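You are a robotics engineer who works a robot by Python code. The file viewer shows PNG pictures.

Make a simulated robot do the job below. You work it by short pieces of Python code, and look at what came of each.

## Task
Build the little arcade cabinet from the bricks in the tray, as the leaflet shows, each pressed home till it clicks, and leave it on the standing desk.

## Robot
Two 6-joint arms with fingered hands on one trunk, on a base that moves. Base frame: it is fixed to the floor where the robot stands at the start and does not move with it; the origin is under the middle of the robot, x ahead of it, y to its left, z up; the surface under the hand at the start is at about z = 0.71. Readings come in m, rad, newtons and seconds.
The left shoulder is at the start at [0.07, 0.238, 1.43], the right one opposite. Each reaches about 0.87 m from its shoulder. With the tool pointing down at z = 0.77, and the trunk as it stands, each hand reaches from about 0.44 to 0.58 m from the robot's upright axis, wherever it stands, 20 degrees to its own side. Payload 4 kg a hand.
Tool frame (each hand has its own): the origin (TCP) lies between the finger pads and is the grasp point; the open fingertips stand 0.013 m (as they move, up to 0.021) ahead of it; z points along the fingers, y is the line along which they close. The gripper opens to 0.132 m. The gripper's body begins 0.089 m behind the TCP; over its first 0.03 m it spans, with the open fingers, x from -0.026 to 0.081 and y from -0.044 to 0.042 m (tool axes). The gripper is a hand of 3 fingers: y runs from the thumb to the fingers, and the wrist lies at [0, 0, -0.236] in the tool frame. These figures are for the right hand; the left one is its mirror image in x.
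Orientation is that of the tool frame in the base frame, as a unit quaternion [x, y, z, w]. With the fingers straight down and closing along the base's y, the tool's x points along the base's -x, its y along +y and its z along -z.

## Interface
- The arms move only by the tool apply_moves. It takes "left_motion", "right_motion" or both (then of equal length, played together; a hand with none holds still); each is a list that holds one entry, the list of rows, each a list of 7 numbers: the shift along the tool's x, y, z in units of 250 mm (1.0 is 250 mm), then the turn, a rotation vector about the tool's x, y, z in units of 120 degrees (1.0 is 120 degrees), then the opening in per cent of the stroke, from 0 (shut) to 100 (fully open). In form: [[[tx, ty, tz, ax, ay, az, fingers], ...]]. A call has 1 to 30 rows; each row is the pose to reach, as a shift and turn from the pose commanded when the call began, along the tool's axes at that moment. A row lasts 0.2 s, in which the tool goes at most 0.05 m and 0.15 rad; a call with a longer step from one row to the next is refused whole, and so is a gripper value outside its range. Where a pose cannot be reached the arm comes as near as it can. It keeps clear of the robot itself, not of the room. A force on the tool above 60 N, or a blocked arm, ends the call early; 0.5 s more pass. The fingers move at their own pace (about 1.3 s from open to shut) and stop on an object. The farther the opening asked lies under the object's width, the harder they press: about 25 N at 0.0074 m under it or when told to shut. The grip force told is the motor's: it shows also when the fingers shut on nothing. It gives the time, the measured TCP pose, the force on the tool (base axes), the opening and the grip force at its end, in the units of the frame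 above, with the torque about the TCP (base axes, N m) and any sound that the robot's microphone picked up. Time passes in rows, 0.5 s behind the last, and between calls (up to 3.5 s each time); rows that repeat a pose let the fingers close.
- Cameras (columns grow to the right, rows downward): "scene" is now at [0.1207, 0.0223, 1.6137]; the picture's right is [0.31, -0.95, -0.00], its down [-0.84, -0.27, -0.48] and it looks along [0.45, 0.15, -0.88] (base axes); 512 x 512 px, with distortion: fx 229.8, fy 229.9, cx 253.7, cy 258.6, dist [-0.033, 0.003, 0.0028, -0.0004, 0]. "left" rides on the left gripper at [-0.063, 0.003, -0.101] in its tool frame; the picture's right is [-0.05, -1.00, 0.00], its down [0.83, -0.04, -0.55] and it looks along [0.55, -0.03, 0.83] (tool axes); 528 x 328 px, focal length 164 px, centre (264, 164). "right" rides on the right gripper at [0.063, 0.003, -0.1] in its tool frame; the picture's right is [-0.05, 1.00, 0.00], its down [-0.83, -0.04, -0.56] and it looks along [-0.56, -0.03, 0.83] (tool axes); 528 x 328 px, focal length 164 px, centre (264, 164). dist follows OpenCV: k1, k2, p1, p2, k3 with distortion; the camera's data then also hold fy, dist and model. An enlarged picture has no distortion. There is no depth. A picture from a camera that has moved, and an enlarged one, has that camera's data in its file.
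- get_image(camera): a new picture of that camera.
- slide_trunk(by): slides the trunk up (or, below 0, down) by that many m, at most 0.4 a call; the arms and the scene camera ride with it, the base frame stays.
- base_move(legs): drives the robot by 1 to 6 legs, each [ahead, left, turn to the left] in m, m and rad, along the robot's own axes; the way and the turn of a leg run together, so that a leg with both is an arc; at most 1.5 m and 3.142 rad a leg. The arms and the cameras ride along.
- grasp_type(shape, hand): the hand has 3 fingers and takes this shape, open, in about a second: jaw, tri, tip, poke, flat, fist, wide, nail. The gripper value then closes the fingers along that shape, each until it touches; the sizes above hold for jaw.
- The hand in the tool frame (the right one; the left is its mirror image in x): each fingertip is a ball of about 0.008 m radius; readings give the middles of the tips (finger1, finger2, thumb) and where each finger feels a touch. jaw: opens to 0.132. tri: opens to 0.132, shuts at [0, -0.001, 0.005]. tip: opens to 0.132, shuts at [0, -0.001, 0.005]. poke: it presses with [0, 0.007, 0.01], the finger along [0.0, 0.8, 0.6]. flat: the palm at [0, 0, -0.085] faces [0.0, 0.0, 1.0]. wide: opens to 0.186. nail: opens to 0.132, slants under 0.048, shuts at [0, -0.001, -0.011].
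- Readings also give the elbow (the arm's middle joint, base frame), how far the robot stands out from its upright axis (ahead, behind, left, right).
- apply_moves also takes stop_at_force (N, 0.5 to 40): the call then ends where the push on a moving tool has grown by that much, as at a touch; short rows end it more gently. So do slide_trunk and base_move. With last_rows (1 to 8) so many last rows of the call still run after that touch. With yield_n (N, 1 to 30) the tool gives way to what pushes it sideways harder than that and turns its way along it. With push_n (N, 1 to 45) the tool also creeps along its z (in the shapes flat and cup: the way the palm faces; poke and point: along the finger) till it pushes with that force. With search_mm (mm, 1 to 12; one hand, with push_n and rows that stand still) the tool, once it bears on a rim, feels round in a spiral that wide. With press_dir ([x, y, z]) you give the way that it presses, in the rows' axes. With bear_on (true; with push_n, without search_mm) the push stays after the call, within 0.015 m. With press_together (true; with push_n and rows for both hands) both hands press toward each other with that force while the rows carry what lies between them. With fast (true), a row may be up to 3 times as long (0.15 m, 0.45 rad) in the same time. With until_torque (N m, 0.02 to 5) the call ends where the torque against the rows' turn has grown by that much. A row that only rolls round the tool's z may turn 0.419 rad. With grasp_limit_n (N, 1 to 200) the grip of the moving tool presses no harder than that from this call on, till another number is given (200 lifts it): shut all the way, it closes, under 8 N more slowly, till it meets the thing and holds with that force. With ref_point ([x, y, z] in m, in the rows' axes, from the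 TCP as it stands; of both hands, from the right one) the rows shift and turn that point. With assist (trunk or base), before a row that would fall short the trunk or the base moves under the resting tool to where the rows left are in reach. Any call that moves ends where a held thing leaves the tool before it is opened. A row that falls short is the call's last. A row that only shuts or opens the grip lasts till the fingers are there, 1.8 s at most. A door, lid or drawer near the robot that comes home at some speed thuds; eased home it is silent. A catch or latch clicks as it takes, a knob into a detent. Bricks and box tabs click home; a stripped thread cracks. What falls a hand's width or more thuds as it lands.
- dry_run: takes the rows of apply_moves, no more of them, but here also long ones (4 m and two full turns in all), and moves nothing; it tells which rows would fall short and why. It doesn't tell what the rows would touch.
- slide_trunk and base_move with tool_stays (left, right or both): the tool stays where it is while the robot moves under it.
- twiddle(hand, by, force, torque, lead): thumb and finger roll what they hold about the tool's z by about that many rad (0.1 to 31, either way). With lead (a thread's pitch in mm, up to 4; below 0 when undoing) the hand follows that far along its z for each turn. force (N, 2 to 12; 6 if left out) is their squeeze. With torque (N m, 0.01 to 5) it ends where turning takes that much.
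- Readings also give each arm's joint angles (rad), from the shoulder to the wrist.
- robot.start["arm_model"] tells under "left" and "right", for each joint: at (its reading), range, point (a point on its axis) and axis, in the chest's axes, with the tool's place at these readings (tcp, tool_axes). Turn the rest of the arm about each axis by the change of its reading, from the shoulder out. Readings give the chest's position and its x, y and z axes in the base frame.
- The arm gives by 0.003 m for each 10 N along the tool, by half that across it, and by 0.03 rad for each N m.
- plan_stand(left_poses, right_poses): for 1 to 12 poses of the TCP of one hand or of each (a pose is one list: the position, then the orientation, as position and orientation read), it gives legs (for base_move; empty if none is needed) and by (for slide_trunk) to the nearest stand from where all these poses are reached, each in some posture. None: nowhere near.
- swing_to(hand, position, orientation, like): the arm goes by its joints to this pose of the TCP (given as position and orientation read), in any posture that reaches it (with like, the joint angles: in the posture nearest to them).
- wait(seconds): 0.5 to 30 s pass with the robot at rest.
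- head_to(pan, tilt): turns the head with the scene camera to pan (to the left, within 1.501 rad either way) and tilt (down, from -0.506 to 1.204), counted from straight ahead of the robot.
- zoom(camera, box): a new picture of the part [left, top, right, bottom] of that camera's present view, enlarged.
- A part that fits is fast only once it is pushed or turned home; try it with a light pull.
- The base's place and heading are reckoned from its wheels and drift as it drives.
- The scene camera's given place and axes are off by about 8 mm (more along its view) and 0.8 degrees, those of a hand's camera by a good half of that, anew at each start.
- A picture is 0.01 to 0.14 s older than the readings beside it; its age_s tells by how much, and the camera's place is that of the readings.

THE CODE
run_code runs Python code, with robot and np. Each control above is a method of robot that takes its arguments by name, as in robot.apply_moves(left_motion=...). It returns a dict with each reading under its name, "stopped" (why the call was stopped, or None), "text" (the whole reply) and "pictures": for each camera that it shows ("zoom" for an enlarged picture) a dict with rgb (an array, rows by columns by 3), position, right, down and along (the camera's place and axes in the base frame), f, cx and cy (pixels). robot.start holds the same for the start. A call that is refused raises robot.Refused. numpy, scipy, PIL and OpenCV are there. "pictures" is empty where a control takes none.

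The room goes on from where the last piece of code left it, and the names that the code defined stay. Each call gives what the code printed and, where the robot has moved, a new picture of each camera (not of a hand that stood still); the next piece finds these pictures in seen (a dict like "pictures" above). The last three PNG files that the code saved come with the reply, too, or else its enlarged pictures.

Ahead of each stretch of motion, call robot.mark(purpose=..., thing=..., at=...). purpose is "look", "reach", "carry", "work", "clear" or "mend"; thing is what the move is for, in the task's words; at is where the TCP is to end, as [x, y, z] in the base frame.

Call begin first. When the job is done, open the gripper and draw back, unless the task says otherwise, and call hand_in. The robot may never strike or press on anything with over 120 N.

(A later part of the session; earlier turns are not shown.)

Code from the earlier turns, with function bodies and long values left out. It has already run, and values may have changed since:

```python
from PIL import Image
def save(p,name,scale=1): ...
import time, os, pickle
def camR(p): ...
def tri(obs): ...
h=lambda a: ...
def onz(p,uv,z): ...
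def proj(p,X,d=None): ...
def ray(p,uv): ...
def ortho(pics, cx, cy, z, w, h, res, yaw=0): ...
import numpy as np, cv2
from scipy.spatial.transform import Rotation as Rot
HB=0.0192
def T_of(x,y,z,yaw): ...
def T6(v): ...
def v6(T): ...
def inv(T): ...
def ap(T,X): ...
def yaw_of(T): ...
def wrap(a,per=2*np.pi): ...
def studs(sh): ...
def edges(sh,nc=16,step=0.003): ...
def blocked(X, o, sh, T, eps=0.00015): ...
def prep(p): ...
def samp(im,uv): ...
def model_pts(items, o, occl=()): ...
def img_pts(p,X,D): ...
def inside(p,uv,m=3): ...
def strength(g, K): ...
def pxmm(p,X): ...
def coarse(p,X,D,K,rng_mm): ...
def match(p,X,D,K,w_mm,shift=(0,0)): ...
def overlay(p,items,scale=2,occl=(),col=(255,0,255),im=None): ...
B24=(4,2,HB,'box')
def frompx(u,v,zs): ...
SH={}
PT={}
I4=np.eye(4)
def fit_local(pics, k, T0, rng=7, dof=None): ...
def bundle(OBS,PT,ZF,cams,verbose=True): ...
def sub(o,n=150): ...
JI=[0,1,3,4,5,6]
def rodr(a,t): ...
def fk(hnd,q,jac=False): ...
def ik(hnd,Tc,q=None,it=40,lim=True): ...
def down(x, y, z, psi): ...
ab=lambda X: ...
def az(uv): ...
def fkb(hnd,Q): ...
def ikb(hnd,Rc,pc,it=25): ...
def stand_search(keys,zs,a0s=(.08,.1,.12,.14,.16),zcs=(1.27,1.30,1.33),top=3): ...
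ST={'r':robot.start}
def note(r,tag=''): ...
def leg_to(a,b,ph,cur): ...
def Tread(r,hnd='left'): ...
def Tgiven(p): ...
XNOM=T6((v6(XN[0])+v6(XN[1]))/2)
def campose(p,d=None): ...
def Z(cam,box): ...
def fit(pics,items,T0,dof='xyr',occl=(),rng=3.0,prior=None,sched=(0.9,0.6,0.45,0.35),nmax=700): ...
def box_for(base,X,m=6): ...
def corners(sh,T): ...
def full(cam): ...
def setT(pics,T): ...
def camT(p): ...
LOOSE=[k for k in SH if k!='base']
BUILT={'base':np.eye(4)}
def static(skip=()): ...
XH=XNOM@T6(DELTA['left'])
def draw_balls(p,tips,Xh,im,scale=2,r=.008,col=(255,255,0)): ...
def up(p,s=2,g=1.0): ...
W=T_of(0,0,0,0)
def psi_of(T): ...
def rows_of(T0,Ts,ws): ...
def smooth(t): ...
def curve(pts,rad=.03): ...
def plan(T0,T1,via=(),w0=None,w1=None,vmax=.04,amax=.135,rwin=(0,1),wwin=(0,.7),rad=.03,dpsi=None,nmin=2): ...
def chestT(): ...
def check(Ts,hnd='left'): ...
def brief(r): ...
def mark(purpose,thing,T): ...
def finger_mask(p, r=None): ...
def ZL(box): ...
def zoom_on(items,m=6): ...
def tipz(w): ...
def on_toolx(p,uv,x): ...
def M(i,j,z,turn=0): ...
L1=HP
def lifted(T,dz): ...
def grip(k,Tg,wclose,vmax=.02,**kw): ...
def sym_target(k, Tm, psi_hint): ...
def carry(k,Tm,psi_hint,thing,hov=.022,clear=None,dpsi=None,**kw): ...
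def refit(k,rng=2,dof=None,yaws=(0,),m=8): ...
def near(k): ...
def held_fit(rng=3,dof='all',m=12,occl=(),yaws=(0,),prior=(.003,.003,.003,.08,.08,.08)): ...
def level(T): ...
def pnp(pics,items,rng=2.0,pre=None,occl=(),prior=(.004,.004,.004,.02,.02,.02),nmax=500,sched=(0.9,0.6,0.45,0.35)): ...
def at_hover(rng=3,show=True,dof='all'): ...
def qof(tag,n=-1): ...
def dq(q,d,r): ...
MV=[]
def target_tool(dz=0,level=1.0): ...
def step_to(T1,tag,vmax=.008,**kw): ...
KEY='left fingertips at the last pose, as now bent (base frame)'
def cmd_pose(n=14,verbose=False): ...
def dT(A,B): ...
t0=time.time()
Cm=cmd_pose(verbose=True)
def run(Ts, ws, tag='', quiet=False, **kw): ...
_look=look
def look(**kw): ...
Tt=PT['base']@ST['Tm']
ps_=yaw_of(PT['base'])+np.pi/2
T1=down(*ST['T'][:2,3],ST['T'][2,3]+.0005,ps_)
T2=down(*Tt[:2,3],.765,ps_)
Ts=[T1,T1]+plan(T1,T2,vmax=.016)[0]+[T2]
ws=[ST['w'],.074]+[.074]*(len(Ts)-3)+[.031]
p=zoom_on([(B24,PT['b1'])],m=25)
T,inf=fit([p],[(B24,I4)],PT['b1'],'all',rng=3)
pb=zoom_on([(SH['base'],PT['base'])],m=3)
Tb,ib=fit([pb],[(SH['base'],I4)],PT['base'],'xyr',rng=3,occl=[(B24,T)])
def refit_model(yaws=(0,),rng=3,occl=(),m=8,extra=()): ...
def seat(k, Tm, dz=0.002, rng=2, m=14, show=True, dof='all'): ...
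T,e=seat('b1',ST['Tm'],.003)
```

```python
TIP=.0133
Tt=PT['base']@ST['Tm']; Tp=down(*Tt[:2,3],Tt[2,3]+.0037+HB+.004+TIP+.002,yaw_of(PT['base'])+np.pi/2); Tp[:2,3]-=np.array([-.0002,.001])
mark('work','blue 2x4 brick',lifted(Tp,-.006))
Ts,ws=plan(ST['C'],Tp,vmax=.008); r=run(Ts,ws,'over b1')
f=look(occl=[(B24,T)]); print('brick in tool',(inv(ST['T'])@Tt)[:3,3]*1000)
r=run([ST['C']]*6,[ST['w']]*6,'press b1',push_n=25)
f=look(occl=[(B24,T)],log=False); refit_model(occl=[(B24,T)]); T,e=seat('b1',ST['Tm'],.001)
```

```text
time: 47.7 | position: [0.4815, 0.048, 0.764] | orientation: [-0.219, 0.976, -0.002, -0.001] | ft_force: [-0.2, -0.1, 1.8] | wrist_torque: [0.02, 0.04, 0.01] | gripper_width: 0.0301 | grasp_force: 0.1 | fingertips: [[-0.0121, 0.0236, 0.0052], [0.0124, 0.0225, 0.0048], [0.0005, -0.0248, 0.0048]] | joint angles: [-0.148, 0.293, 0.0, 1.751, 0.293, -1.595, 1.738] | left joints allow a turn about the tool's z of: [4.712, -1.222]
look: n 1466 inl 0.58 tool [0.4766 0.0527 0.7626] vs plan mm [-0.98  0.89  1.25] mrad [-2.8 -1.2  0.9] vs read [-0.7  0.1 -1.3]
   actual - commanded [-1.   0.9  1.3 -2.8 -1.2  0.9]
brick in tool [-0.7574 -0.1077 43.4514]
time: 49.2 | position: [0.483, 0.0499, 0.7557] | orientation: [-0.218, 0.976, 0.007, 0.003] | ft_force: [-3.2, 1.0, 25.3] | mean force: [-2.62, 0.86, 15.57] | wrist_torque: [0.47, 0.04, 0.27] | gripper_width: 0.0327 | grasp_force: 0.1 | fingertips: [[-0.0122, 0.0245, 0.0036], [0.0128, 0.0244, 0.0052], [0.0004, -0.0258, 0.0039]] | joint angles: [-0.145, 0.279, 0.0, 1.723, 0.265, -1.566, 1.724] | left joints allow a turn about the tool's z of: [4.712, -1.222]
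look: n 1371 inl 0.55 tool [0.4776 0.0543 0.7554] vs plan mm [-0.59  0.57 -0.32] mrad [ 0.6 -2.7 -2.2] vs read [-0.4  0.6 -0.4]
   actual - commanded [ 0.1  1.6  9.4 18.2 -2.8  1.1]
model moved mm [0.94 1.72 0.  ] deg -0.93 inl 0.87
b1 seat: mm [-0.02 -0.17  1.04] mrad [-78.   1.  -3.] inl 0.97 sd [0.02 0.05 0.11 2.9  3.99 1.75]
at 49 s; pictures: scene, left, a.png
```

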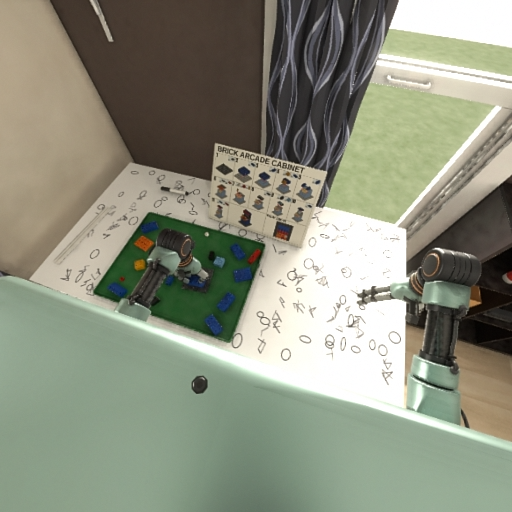

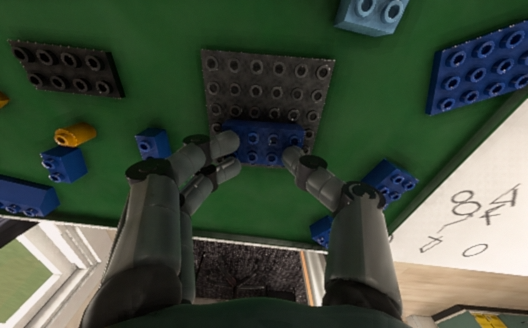

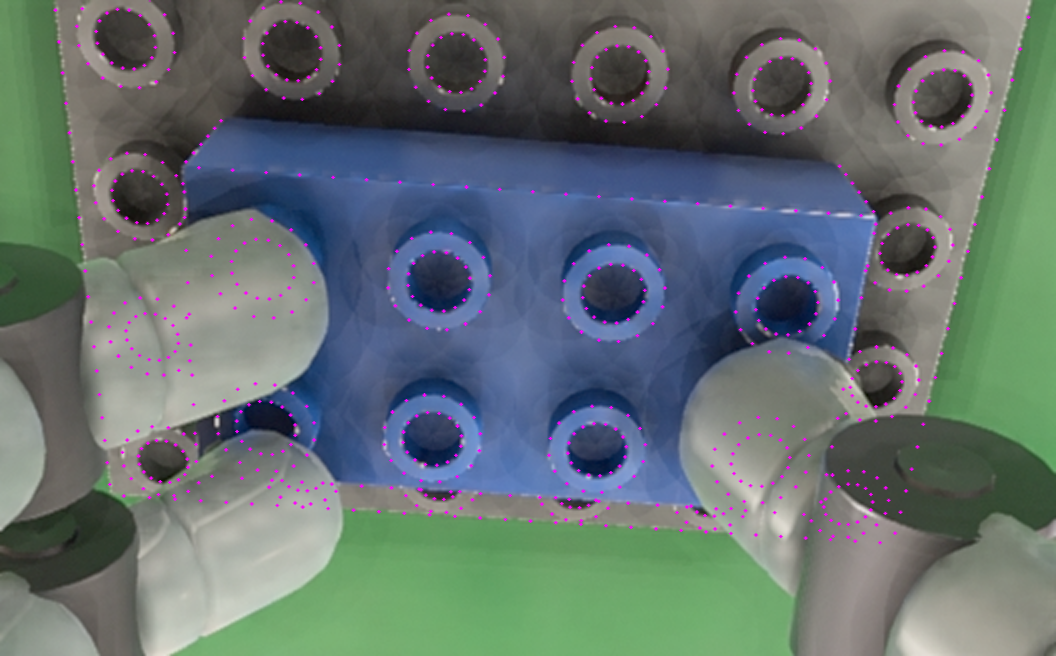

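```python
Tbk=T.copy()
tips=np.array(ST['r']['left_fingertips']); print('tips in brick frame',ap(inv(Tbk)@ST['T'],tips)*1000)
pb=Z('left',[175,118,263,190]); pc=Z('left',[255,118,343,190])
Image.fromarray(np.vstack([draw_balls(q,tips,XH,up(q,2,.6)) for q in (pb,pc)])).save('a.png')
ps=Z('scene',[160,235,245,320]); save(ps,'b.png',2)
```

```text
tips in brick frame [[-24.5707   8.7904  32.8097]
 [-24.1202 -15.9626  28.9817]
 [ 25.903   -2.9411  30.8826]]
at 49 s; pictures: a.png, b.png
```

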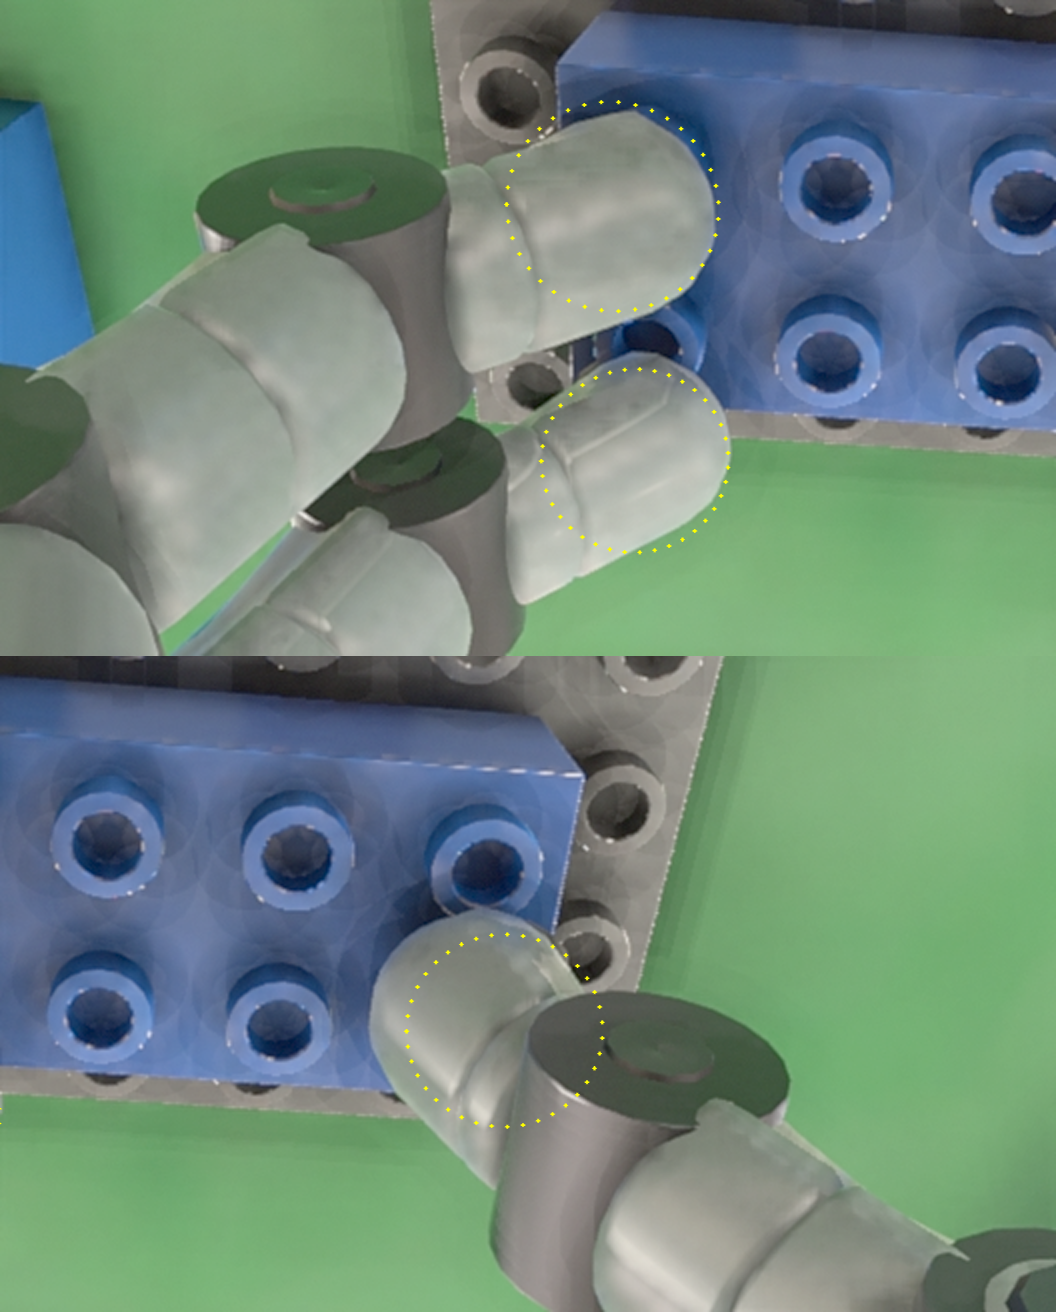

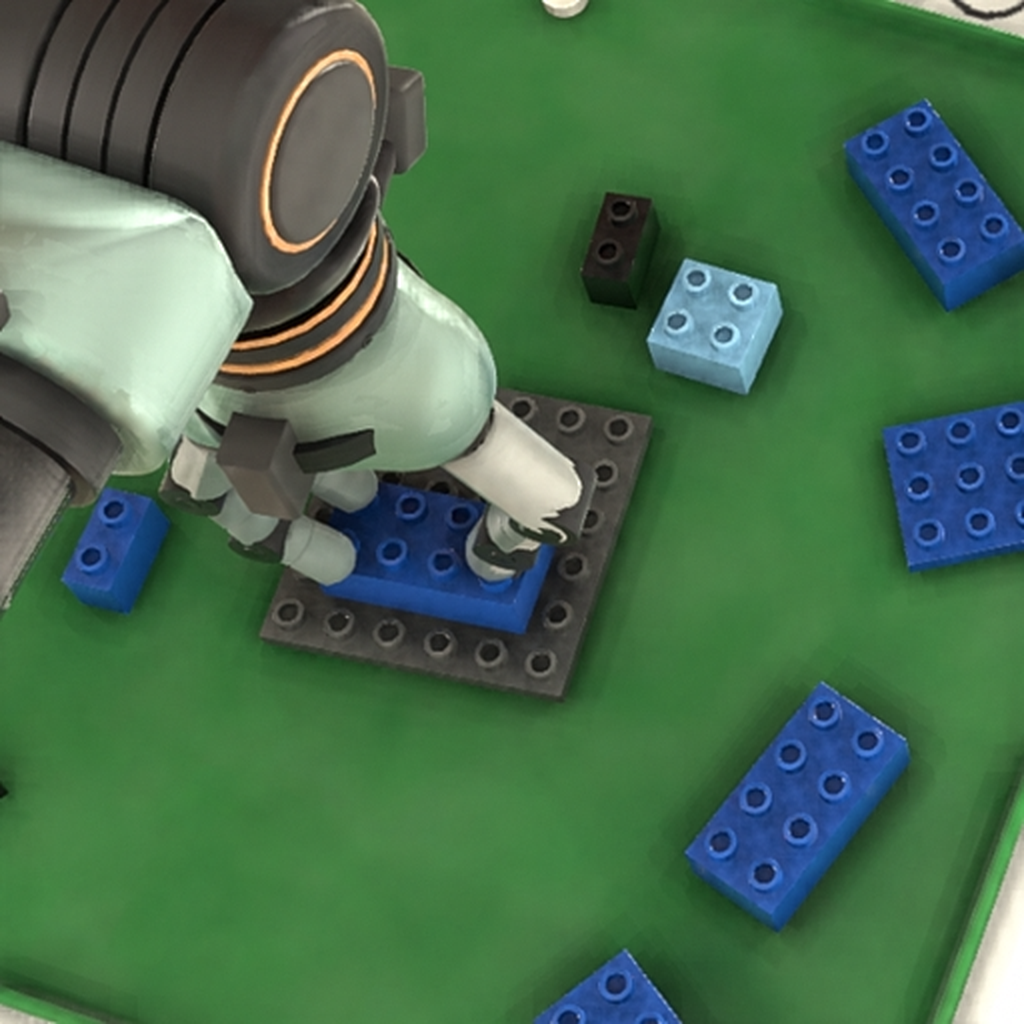

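```python
C0=ST['C'].copy()
tilt=lambda a:C0@T6(np.array([0,0,0,0,a,0]))
print(ap(tilt(-.05),[[.012,0,.005]])-ap(C0,[[.012,0,.005]]))
r=run([tilt(-.025)]+[tilt(-.05)]*5,[ST['w']]*6,'press b1',push_n=40)
f=look(occl=[(B24,T)],log=False); refit_model(occl=[(B24,T)],yaws=(0,-3,3)); T,e=seat('b1',ST['Tm'],.001)
```

```text
[[ 0.0002  0.0001 -0.0006]]
time: 51.4 | position: [0.4855, 0.0499, 0.7534] | orientation: [-0.223, 0.974, 0.01, 0.031] | ft_force: [-3.2, -1.9, 15.4] | mean force: [-4.68, 0.43, 34.81] | wrist_torque: [0.29, 0.14, 0.29] | gripper_width: 0.031 | grasp_force: 1.5 | fingertips: [[-0.0125, 0.019, 0.0033], [0.012, 0.0215, 0.0037], [0.0, -0.023, 0.0032]] | joint angles: [-0.182, 0.286, 0.0, 1.754, 0.264, -1.501, 1.747] | left joints allow a turn about the tool's z of: [4.712, -1.222] | heard: click | stops so far: 1, the hardest at 63 N | stopped in row 6 (left hand): the force on the tool passed its limit at 63 N (the readings are from after the stop); the commanded pose is now the measured one
look: n 1317 inl 0.55 tool [0.4808 0.0558 0.7535] vs plan mm [0.03 2.11 0.09] mrad [ 1.9 -2.7  0.4] vs read [-0.1  1.1 -0.5]
   actual - commanded [-0.1  0.9  4.8 12.4 -2.   5.8]
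model moved mm [ 1.06 -2.91  0.  ] deg 3.32 inl 0.15
b1 seat: mm [-1.87 -1.22 -3.01] mrad [ 43.  11. -23.] inl 0.29 sd [0.06 0.12 0.25 6.67 7.25 3.93]
at 51 s; hardest force stop 63 N; pictures: scene, left, a.png
```

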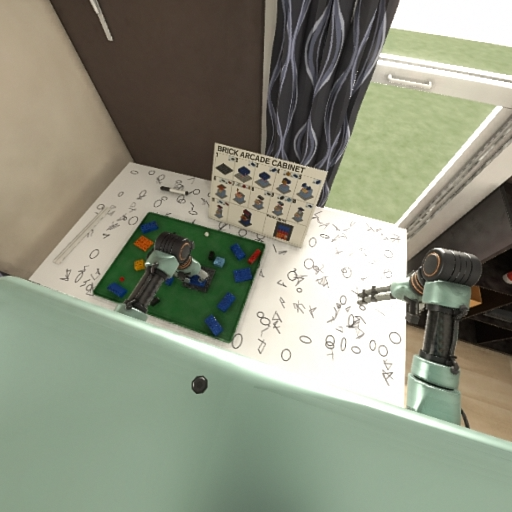

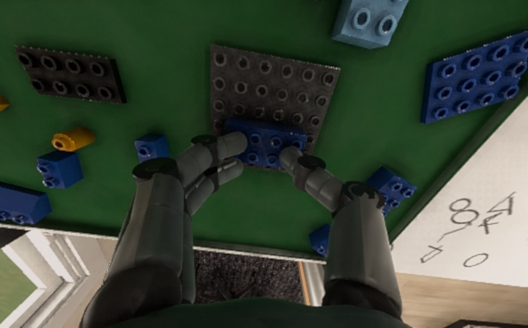

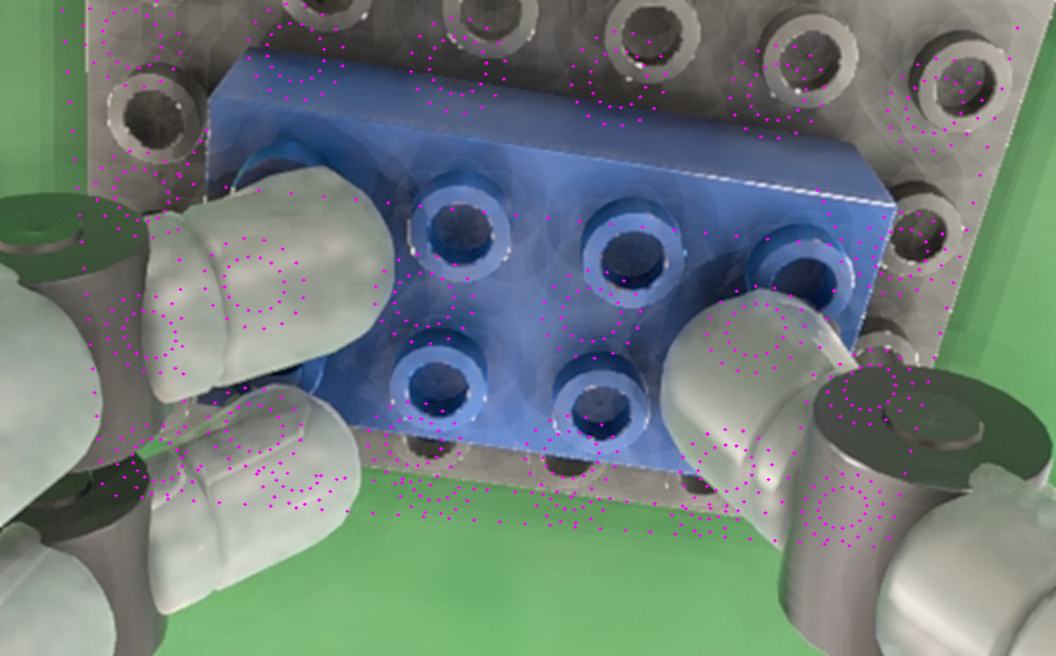

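```python
refit_model(yaws=(-3,-6,0),rng=7,extra=[(B24,ST['Tm'])],m=14)
f=look(occl=[(B24,PT['base']@ST['Tm'])],log=False); refit_model(occl=[(B24,PT['base']@ST['Tm'])])
T,e=seat('b1',ST['Tm'],0.); BUILT['b1']=ST['Tm'].copy()
print('tips in brick frame',ap(inv(T)@ST['T'],np.array(ST['r']['left_fingertips']))*1000, PT['base'][:2,3], np.degrees(yaw_of(PT['base'])))
```

```text
model moved mm [5.6  0.06 0.  ] deg -4.26 inl 0.82
look: n 1907 inl 0.86 tool [0.4808 0.0558 0.7535] vs plan mm [ 0.02 -0.02  0.01] mrad [ 0.   0.2 -0. ] vs read [-0.1  1.1 -0.5]
   actual - commanded [-0.1  0.8  4.8 12.4 -1.7  5.8]
model moved mm [-0.01 -0.    0.  ] deg 0.01 inl 0.83
b1 seat: mm [-0.03 -0.07  0.03] mrad [-4. -0. -4.] inl 0.92 sd [0.02 0.05 0.12 3.16 4.1  1.86]
tips in brick frame [[-21.0064   8.1365  32.0613]
 [-20.9951 -16.4     29.9116]
 [ 22.0485   0.0492  30.9974]] [0.4984 0.0614] -69.87744248410742
at 51 s; pictures: a.png
```

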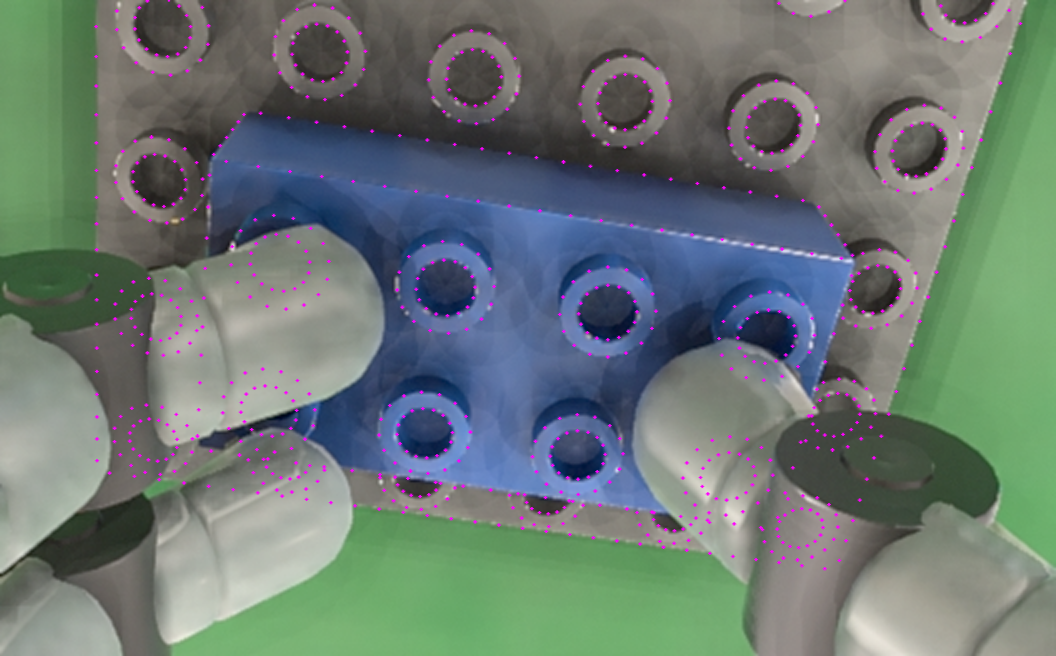

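```python
def reach(k,Tg,wopen,thing,hov=.022,clear=None,dpsi=None,wwin=(.2,.8),rwin=(.12,.85)):
    C0=ST['C']; Th=lifted(Tg,hov); zt=max(Th[2,3]+.022,ST['T'][2,3]+.015) if clear is None else clear; ST['Tg']=Tg.copy()
    Ts,ws=plan(C0,Th,via=[[*C0[:2,3],max(zt,C0[2,3])],[*Th[:2,3],zt]],w1=wopen,rwin=rwin,wwin=wwin,vmax=.038,rad=.025,dpsi=dpsi)
    mark('reach',thing,Tg); return run(Ts,ws,'reach '+k)
def aim(Tdes):
    # the pose to command so that the hand stands at Tdes, with the error seen last
    C=Tdes.copy(); C[:3,3]-=ST['D'][:3]/1000; C[:3,:3]=Rot.from_rotvec(-ST['D'][3:]/1000).as_matrix()@Tdes[:3,:3]; return C
def gpose(k,dpsi,h,off=(0,0)):
    # hand over piece k, turned by dpsi from its long axis; h: height of the tips' middles over the piece's underside
    T=down(*PT[k][:2,3],PT[k][2,3]+h+.0047,yaw_of(PT[k])+dpsi); return T@T_of(off[0],off[1],0,0)
def see_piece(k,m=16,save=True,**kw):
    f=look(); T,inf,p=refit(k,m=m,**kw)
    if inf['inl']>.45: PT[k]=T
    print('   in tool mm',((inv(ST['T'])@PT[k])[:3,3]*1000).round(2))
    if save: Image.fromarray(draw_balls(p,np.array(ST['r']['left_fingertips']),XH,overlay(p,[(SH[k],PT[k])],im=up(p,2,.75)))).save('a.png')
def descend(Tg,tag,vmax=.012,**kw):
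    Ts,ws=plan(ST['C'],aim(Tg),vmax=vmax); return run(Ts,ws,tag,**kw)
r=reach('b2',gpose('b2',np.pi/2,.0135,(0,.001)),.075,'blue 2x4 brick',clear=.782)
see_piece('b2')
```

```text
time: 53.6 | position: [0.4067, -0.0973, 0.768] | orientation: [0.116, 0.993, 0.0, 0.001] | ft_force: [-0.2, -0.2, 0.0] | wrist_torque: [-0.03, 0.01, -0.03] | gripper_width: 0.074 | grasp_force: 0.0 | fingertips: [[-0.0119, 0.0454, 0.0054], [0.0116, 0.045, 0.0051], [-0.0001, -0.0466, 0.004]] | joint angles: [-0.525, -0.157, 0.0, 2.082, -0.134, -1.548, 0.935] | left hand out of reach, approached as far as the arm can: row 8 (row 8: the arm would meet the robot's body; short by 0.008 m and 0.017 rad) | left joints allow a turn about the tool's z of: [3.84, -1.92] | stops so far: 1, the hardest at 63 N
look: n 842 inl 0.48 tool [ 0.4014 -0.0945  0.7675] vs plan mm [ 2.67  3.88 14.56] mrad [ -3.8 -11.2  10. ] vs read [-1.  -1.  -1.5]
   actual - commanded [  2.7   3.9  14.6  -3.8 -11.2  10. ]
b2 moved mm [0.   0.09 0.  ] deg 0.09 inl 0.96
   in tool mm [ 2.38 -5.25 54.74]
at 54 s; pictures: scene, left, a.png
```

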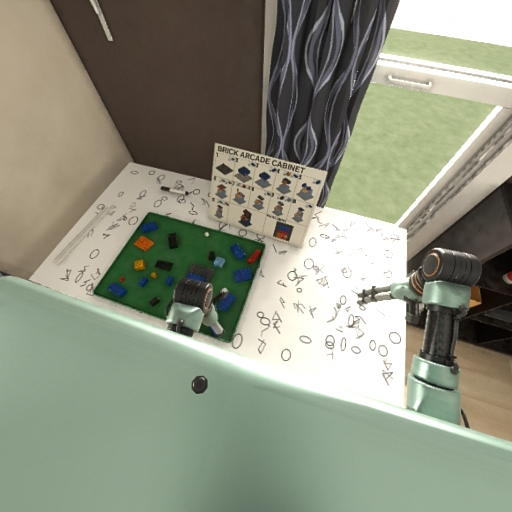

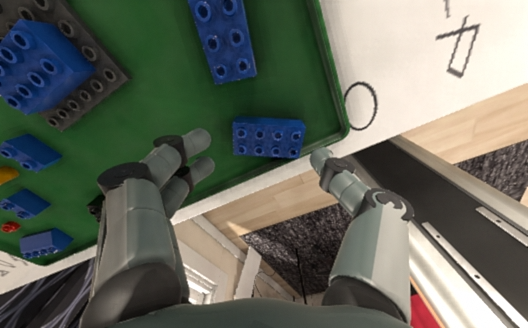

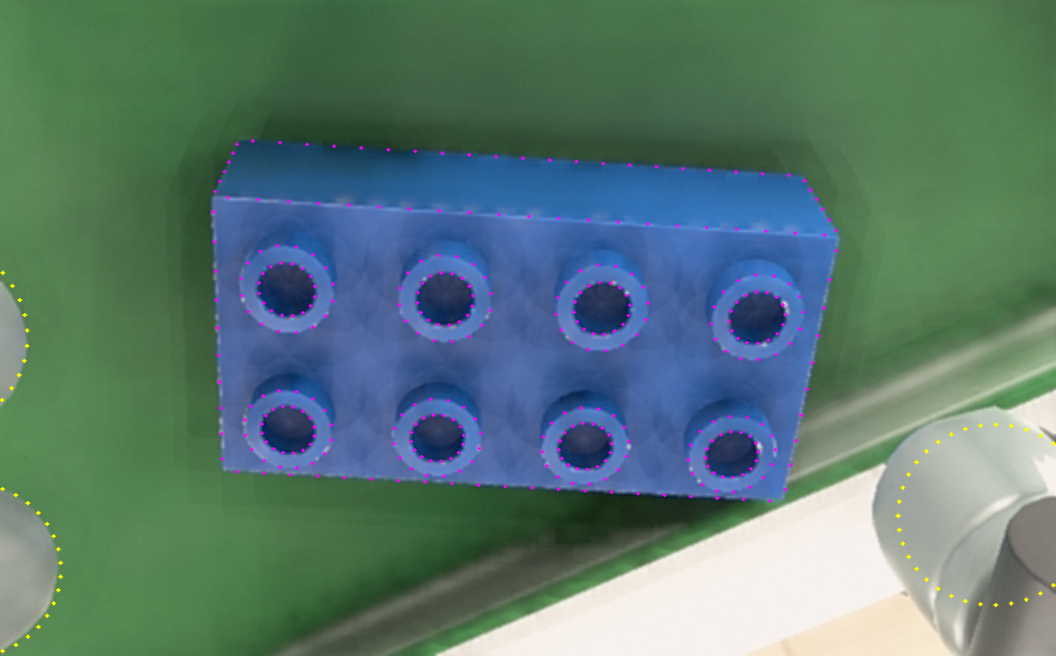

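```python
ST['C']=cmd_pose(); print(dT(ST['T'],ST['C']))
refit_model(yaws=(0,-3,3),rng=6); f=look()
def dry(Ts,C=None):
    return robot.dry_run(left_motion=[rows_of(ST['C'] if C is None else C,Ts,[ST['w']]*len(Ts))])['text'].split('\nleft fingertips')[0]
Tg=gpose('b2',np.pi/2,.0135,(0,.001)); print(dry([Tg]))
fw=chestT()[:3,0]; lf=chestT()[:3,1]
for nm,d in (('right2',lf*.02),('right3',lf*.03),('right4',lf*.04),('back2',fw*.02),('back3',fw*.03),('back4',fw*.04),('up3',[0,0,-.03]),('up6',[0,0,-.06])):
    T=Tg.copy(); T[:3,3]+=d; print(nm,dry([lifted(T,.04),lifted(T,.02),T])[:150])
pos=lambda T:[*map(float,(inv(W)@T)[:3,3]),*map(float,Rot.from_matrix(T[:3,:3]).as_quat())]
print(robot.plan_stand(left_poses=[pos(Tg),pos(gpose('b4',np.pi/2,.0135)),pos(gpose('b3',np.pi,.0135))])['text'])
```

```text
[  2.0143   1.6801  -0.5056  -4.6184 -10.384    0.8613]
model moved mm [-0.49  4.28  0.  ] deg -1.69 inl 0.75
look: n 1308 inl 0.82 tool [ 0.4015 -0.0945  0.7675] vs plan mm [0.11 0.08 0.06] mrad [-0.   2.3 -0. ] vs read [-0.9 -0.9 -1.4]
   actual - commanded [ 2.1  1.8 -0.4 -4.7 -8.1  0.8]
every row is in reach
right2 every row is in reach
right3 every row is in reach
right4 every row is in reach
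back2 every row is in reach
back3 every row is in reach
back4 every row is in reach
up3 every row is in reach
up6 every row is in reach
legs: [[0.0, 0.0, -0.262]]
by: -0.1
at 54 s; pictures: scene, 400_zoom.png, 401_zoom.png, 402_zoom.png
```

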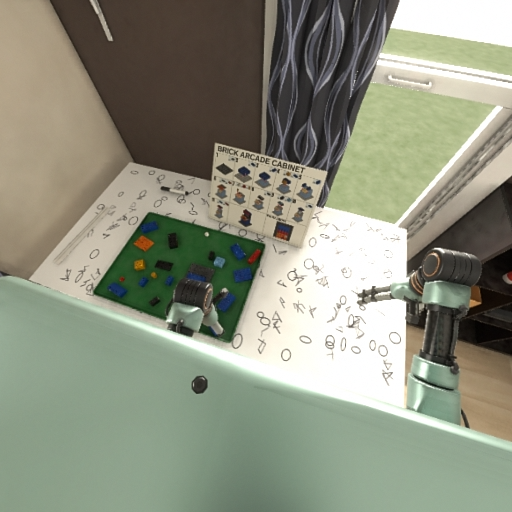

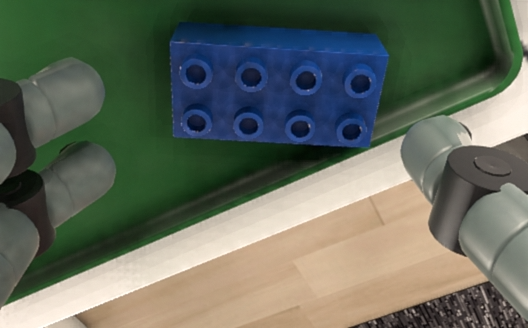

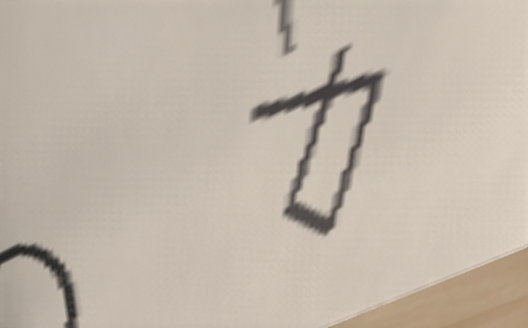

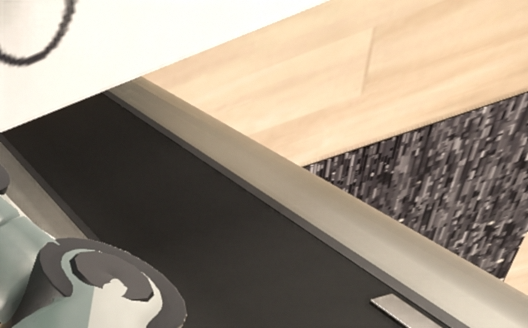

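```python
_run=run
def run(Ts,ws,tag='',**kw):
    d=robot.dry_run(left_motion=[rows_of(ST['C'],Ts,ws)])['text']
    assert d.startswith('every row'),d
    return _run(Ts,ws,tag,**kw)
for z in (.02,.03,.04,.05): print(z,dry([Tg,lifted(Tg,z)])[:120])
T,inf,p=refit('b2'); PT['b2']=T; Tg=gpose('b2',np.pi/2,.0135,(0,.001))
ST['D'][:2]*=.6; ST['D'][3:]*=.5
mark('reach','blue 2x4 brick',Tg)
Ts,ws=plan(ST['C'],aim(Tg),via=[lifted(aim(Tg),.022)[:3,3]],vmax=.012,rad=.012,rwin=(0,.6)); r=run(Ts,ws,'down b2')
see_piece('b2')
```

```text
0.02 every row is in reach
0.03 left hand would fall short: row 2 (row 2: the arm would meet the robot's body; short by 0.01 m and 0.0 rad; the last pos
0.04 left hand would fall short: row 2 (row 2: the arm would meet the robot's body; short by 0.02 m and 0.0 rad; the last pos
0.05 left hand would fall short: row 2 (row 2: the arm would meet the robot's body; short by 0.03 m and 0.0 rad; the last pos
b2 moved mm [0.   0.08 0.  ] deg -0.04 inl 0.97
Traceback (most recent call last):
  File "code53", line 11, in <module>
    Ts,ws=plan(ST['C'],aim(Tg),via=[lifted(aim(Tg),.022)[:3,3]],vmax=.012,rad=.012,rwin=(0,.6)); r=run(Ts,ws,'down b2')
                                                                                                   ~~~^^^^^^^^^^^^^^^^^
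  File "code53", line 5, in run
    assert d.startswith('every row'),d
           ~~~~~~~~~~~~^^^^^^^^^^^^^
AssertionError: left hand would fall short: row 1, 2 (row 1: the arm would meet the robot's body; short by 0.003 m and 0.0 rad; another posture of the arm reaches the last pose; with assist the robot looks for a place from which the rows are in reach)
left fingertips at the last pose, as now bent (base frame): [[0.425, -0.062, 0.726], [0.401, -0.056, 0.726], [0.391, -0.149, 0.727]]
at 54 s; pictures: scene, 418_zoom.png
```

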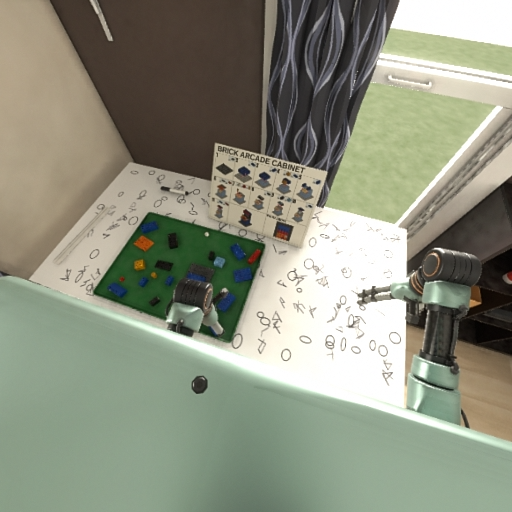

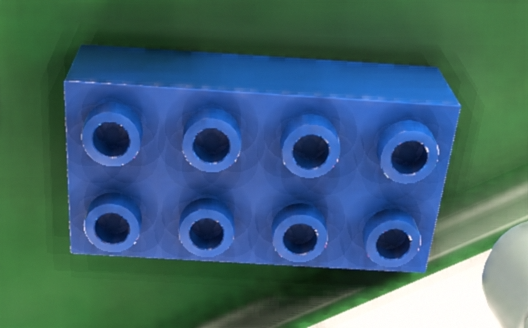

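```python
A=aim(Tg); C0=ST['C']
Ts,ws=plan(C0,A,via=[[*C0[:2,3],.757],[*A[:2,3],.748]],vmax=.011,rad=.008,rwin=(.2,.7)); print(dry(Ts)[:100]); r=run(Ts,ws,'down b2')
see_piece('b2')
```

```text
every row is in reach
time: 55.0 | position: [0.4041, -0.1007, 0.7537] | orientation: [0.116, 0.993, 0.0, 0.0] | ft_force: [-0.9, -0.2, -0.8] | wrist_torque: [0.03, 0.0, 0.03] | gripper_width: 0.074 | grasp_force: 0.0 | fingertips: [[-0.0119, 0.0454, 0.0054], [0.0116, 0.045, 0.0051], [-0.0001, -0.0466, 0.004]] | joint angles: [-0.531, -0.155, 0.0, 2.044, -0.134, -1.506, 0.942] | left hand out of reach, approached as far as the arm can: row 3 (row 3: the arm would meet the robot's body; short by 0.011 m and 0.0 rad) | left joints allow a turn about the tool's z of: [3.84, -1.92] | stops so far: 1, the hardest at 63 N
look: n 1061 inl 0.82 tool [ 0.3989 -0.097   0.7547] vs plan mm [ 1.43  2.29 23.28] mrad [ -4.5 -12.1   8.9] vs read [-0.7 -0.4  0.1]
   actual - commanded [  1.4   2.3  23.3  -4.5 -12.1   8.9]
b2 moved mm [0.   0.04 0.  ] deg 0.00 inl 0.96
   in tool mm [ 0.24 -2.19 41.93]
at 55 s; pictures: scene, left, a.png
```

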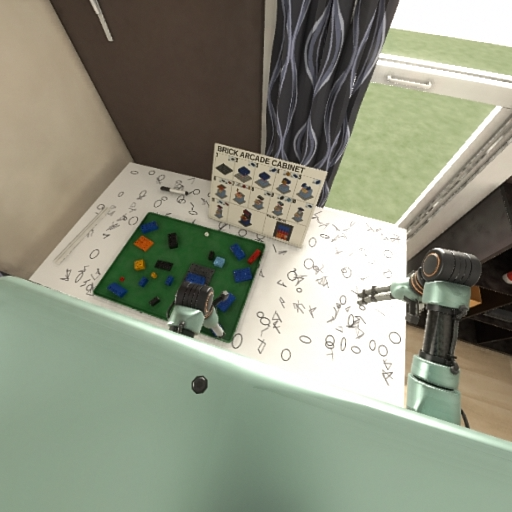

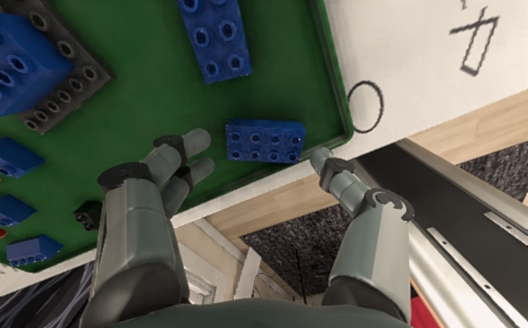

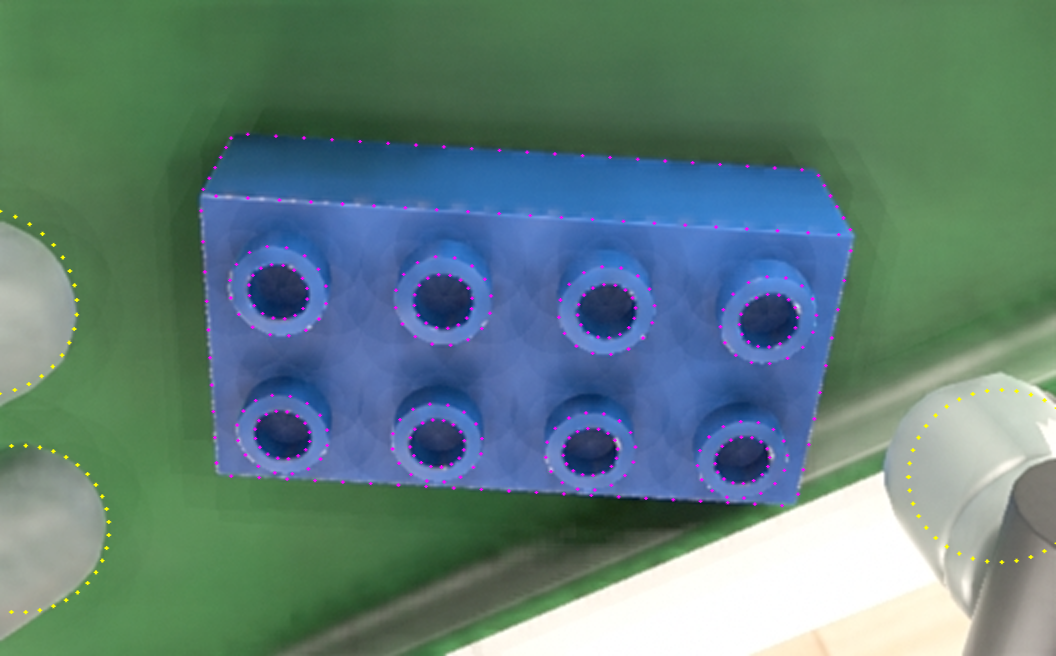

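```python
def run(Ts,ws,tag='',**kw):
    d=robot.dry_run(left_motion=[rows_of(ST['C'],Ts,ws)])['text']
    assert d.startswith('every row'),d
    r=_run(Ts,ws,tag,**kw)
    if 'out of reach' in r['text']: ST['C']=cmd_pose(); ST['T']=W@Tread(r); r['stopped']=r['stopped'] or 'reach'
    return r
def new_stand():
    # after a drive: find the drift of the reckoned frame from the hand camera
    global W
    ST['stand']+=1; ST['C']=cmd_pose(); ST['T']=W@Tread(ST['r']); f=_look(rng=7)
    Tr=Tread(ST['r']); Tg_=Tgiven(f)@inv(XNOM); a=wrap(psi_of(ST['T'])-psi_of(Tg_)); Wn=T_of(0,0,0,a); Wn[:2,3]=ST['T'][:2,3]-(Wn[:3,:3]@(Tr[:3,3]+Tg_[:3,3])/2)[:2]
    if ST['inf']['inl']>.5:
        ST['C']=Wn@inv(W)@ST['C']; W=Wn; ST['D']=dT(ST['T'],ST['C']); print('W',W[:2,3]*1000,a,'actual - commanded',ST['D'].round(1))
mark('reach','blue 2x4 brick',Tg)
r=note(robot.base_move(legs=[[0,0,-.14]],tool_stays='left'),'turn'); brief(r); print(r['robot x, y, heading'])
new_stand(); T,inf,p=refit('b2'); print('in tool',(inv(ST['T'])@T)[:3,3]*1000)
Image.fromarray(overlay(p,[(B24,T)],1)).save('a.png')
```

```text
time: 56.7 | position: [0.405, -0.1002, 0.754] | orientation: [0.118, 0.993, 0.0, -0.002] | ft_force: [0.1, 0.4, -0.6] | wrist_torque: [0.03, -0.02, -0.02] | gripper_width: 0.074 | grasp_force: 0.1 | fingertips: [[-0.0119, 0.0454, 0.0054], [0.0116, 0.045, 0.0051], [-0.0001, -0.0466, 0.004]] | joint angles: [-0.623, 0.007, 0.0, 2.098, 0.003, -1.478, 1.152] | stops so far: 1, the hardest at 63 N
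[0.2336, -0.3744, 0.18]
look: n 1098 inl 0.83 tool [ 0.3999 -0.0966  0.7546] vs plan mm [-0.37 -0.26  0.57] mrad [-1.6 -7.5 -1.2] vs read [-0.2 -0.5  0.5]
W [-4.8874  3.8379] -0.001283442742820995 actual - commanded [-0.   0.8 -0.1 -4.1 -5.   0.1]
b2 moved mm [-0.01  0.02  0.  ] deg -0.02 inl 0.96
in tool [ 0.858  -2.7531 41.8403]
at 57 s; pictures: scene, right, a.png
```

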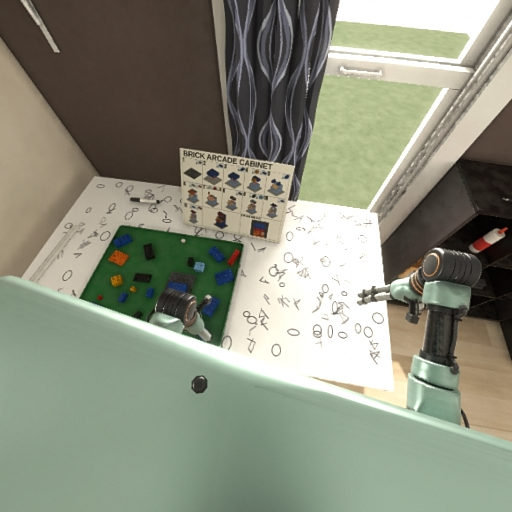

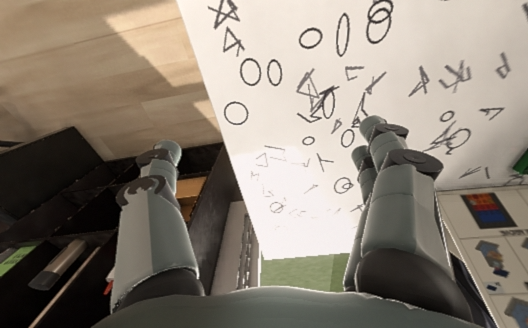

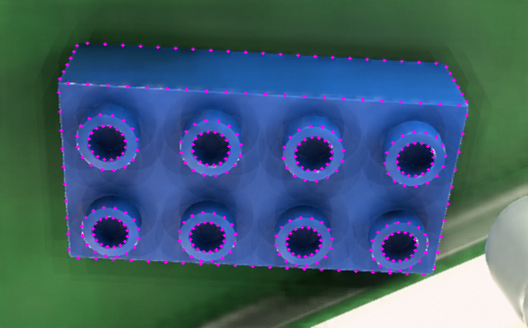

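```python
r=descend(Tg,'down b2'); see_piece('b2')
def close(k,w,n=1,fix=None,**kw):
    # shuts the fingers; fix: a last small correction first
    C=ST['C'] if fix is None else aim(fix)
    Ts=([C] if fix is not None else [])+[C]*n; ws=([ST['w']] if fix is not None else [])+[w]*n
    T0=ST['T'].copy(); r=run(Ts,ws,'shut '+k,**kw); ST['held']=k; LOOSE.remove(k); ST['H']=inv(T0 if fix is None else fix)@PT[k]; ST['T']=T0 if fix is None else fix.copy()
    f=look(log=False); ST['H']=inv(ST['T'])@PT[k]; T,inf,p=held_fit(rng=3,m=16)
    Image.fromarray(draw_balls(p,np.array(ST['r']['left_fingertips']),XH,overlay(p,[(SH[k],T)],im=up(p,2,.75)))).save('a.png')
    return r
d=(inv(ST['T'])@PT['b2'])[:3,3]
if not r['stopped'] and abs(d[0])<.0018 and abs(d[1])<.003: r=close('b2',.044)
```

```text
time: 57.4 | position: [0.4023, -0.102, 0.7308] | orientation: [0.118, 0.993, 0.0, -0.003] | ft_force: [-0.7, -0.1, -0.1] | wrist_torque: [-0.03, 0.02, -0.01] | gripper_width: 0.074 | grasp_force: 0.1 | fingertips: [[-0.0119, 0.0454, 0.0054], [0.0116, 0.045, 0.0051], [-0.0001, -0.0466, 0.004]] | joint angles: [-0.607, 0.002, 0.0, 2.016, 0.0, -1.412, 1.148] | left joints allow a turn about the tool's z of: [4.014, -1.745] | stops so far: 1, the hardest at 63 N
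look: n 798 inl 0.89 tool [ 0.3989 -0.0981  0.7314] vs plan mm [0.13 0.94 0.29] mrad [-6.2 -6.9  2.8] vs read [ 0.8  0.2 -0.1]
   actual - commanded [ 0.1  0.9  0.3 -6.2 -6.9  2.8]
b2 moved mm [0.01 0.   0.  ] deg 0.01 inl 0.95
   in tool mm [ 0.14 -1.15 18.63]
time: 58.7 | position: [0.4045, -0.1021, 0.7324] | orientation: [0.117, 0.993, 0.003, -0.002] | ft_force: [0.2, 2.1, 4.5] | mean force: [0.15, 0.81, 2.37] | wrist_torque: [0.27, -0.05, 0.01] | gripper_width: 0.052 | grasp_force: 24.4 | fingertips: [[-0.0113, 0.0351, 0.0048], [0.0118, 0.0351, 0.0049], [-0.0003, -0.0334, 0.0038]] | touch: [[-0.0115, 0.0321, 0.0042], [0.012, 0.0318, 0.0046], [0.0, -0.0316, 0.0044]] | joint angles: [-0.611, -0.003, 0.0, 2.019, -0.009, -1.41, 1.148] | left joints allow a turn about the tool's z of: [4.014, -1.745] | stops so far: 1, the hardest at 63 N
look: n 489 inl 0.86 tool [ 0.3993 -0.098   0.7317] vs plan mm [0.44 0.07 0.3 ] mrad [ 6.4 -6.6  0.6] vs read [-0.1  0.1 -1.6]
   actual - commanded [  0.6   1.    0.6   0.2 -13.6   3.4]
held b2 in tool mm [ 0.08  1.27 19.05] change [-0.57  2.74  0.14] mrad [ 3. -5. -8.] up [-0.004  0.004] inl 0.97 sd [0.02 0.06 0.09 2.19 2.91 1.74]
at 59 s; pictures: scene, left, a.png
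```

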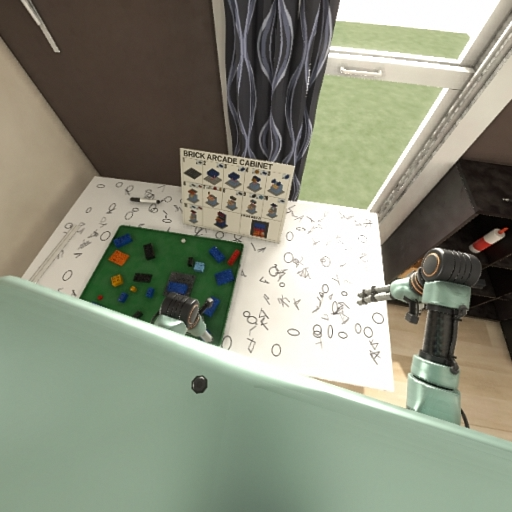

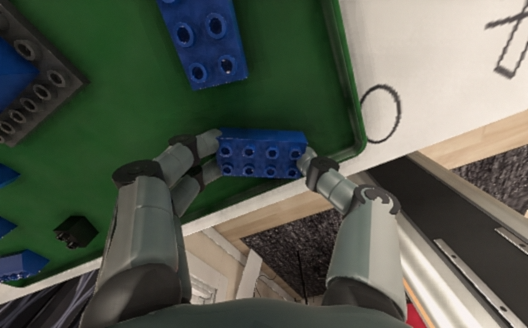

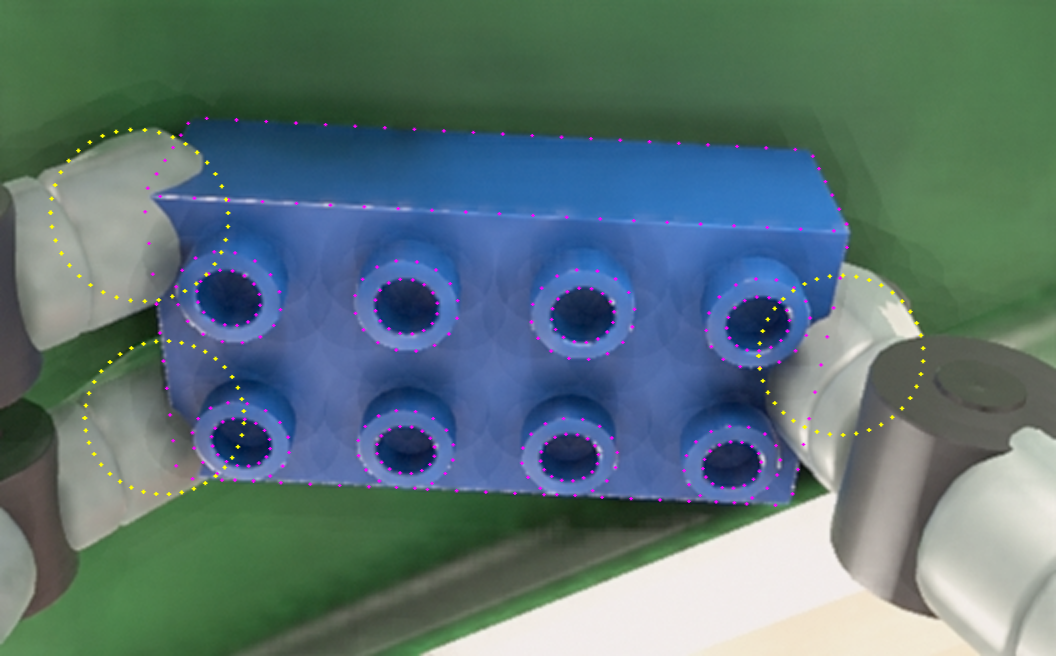

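```python
def carry(k,Tm,psi_hint,thing,hov=.022,clear=None,dpsi=None,off=(0,0),rwin=(.15,.85)):
    Tm=sym_target(k,Tm,psi_hint); ST['Tm']=Tm; Tt=PT['base']@T_of(off[0],off[1],0,0)@Tm@inv(ST['H']); Th=lifted(Tt,hov); C0=ST['C']
    zt=max(Th[2,3]+.018,ST['T'][2,3]+.045) if clear is None else clear
    Ts,ws=plan(C0,Th,via=[[*C0[:2,3],zt],[*Th[:2,3],zt]],rwin=rwin,vmax=.036,rad=.022,dpsi=dpsi)
    mark('carry',thing,Tt); return run(Ts,ws,'carry '+k)
def target_tool(dz=0,off=(0,0)): return lifted(PT['base']@T_of(off[0],off[1],0,0)@ST['Tm']@inv(ST['H']),dz)
def at_hover(rng=3,show=True,dof='all',yaws=(0,),mr=2):
    k=ST['held']; f=look(); T,inf,p=held_fit(rng=rng,dof=dof)
    B0=PT['base'].copy(); refit_model(occl=[(SH[k],T)],m=3,rng=mr,yaws=yaws); pb=ST['pb']
    if np.abs(dT(B0,PT['base'])[:3]).max()>.5 or abs(dT(B0,PT['base'])[5])>8:
        f=look(); T=ST['T']@ST['H']; refit_model(occl=[(SH[k],T)],m=3,rng=1); pb=ST['pb']
    e=v6(inv(ST['Tm'])@inv(PT['base'])@T); e[:3]=(inv(PT['base'])@T)[:3,3]-ST['Tm'][:3,3]; e[3:]=ST['Tm'][:3,:3]@e[3:]
    print('piece vs target (u,v,z): mm',(e[:3]*1000).round(2),'mrad',(e[3:]*1000).round(0))
    if show: Image.fromarray(overlay(pb,[(SH[q],PT['base']@Tq) for q,Tq in BUILT.items()]+[(SH[k],T)],im=up(pb,2,.75))).save('a.png')
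    return e
PSU=lambda:yaw_of(PT['base'])+np.pi/2
PSV=lambda:yaw_of(PT['base'])
r=carry('b2',M(2.5,3.5,L1),PSU(),'blue 2x4 brick',hov=.026,off=(0,.001)); e=at_hover()
```

```text
time: 61.6 | position: [0.5202, 0.068, 0.7623] | orientation: [-0.156, 0.988, 0.003, 0.001] | ft_force: [0.1, 0.8, -0.3] | wrist_torque: [-0.03, 0.0, -0.02] | gripper_width: 0.0516 | grasp_force: 25.1 | fingertips: [[-0.0121, 0.0347, 0.0048], [0.0116, 0.0345, 0.0055], [-0.0003, -0.0334, 0.0038]] | touch: [[-0.0111, 0.0322, 0.0049], [0.0108, 0.0313, 0.0044], [-0.0001, -0.0316, 0.0042]] | joint angles: [-0.185, 0.492, 0.0, 1.709, 0.48, -1.506, 1.763] | left joints allow a turn about the tool's z of: [4.712, -1.222] | stops so far: 1, the hardest at 63 N
look: n 1778 inl 0.68 tool [0.5141 0.0738 0.762 ] vs plan mm [-0.42  4.1  -2.19] mrad [-4.5 -4.3 -5.2] vs read [-0.9  1.7 -0.8]
   actual - commanded [-0.4  4.1 -2.2 -4.5 -4.3 -5.2]
held b2 in tool mm [ 0.09  0.98 19.26] change [ 0.   -0.29  0.21] mrad [ 7. -2. -4.] up [-0.009  0.01 ] inl 0.97 sd [0.02 0.07 0.1  2.3  3.07 1.77]
model moved mm [-0.02 -0.43  0.  ] deg -0.24 inl 0.85
piece vs target (u,v,z): mm [-4.09  2.08 23.59] mrad [  5. -13.   3.]
at 62 s; pictures: scene, left, a.png
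```

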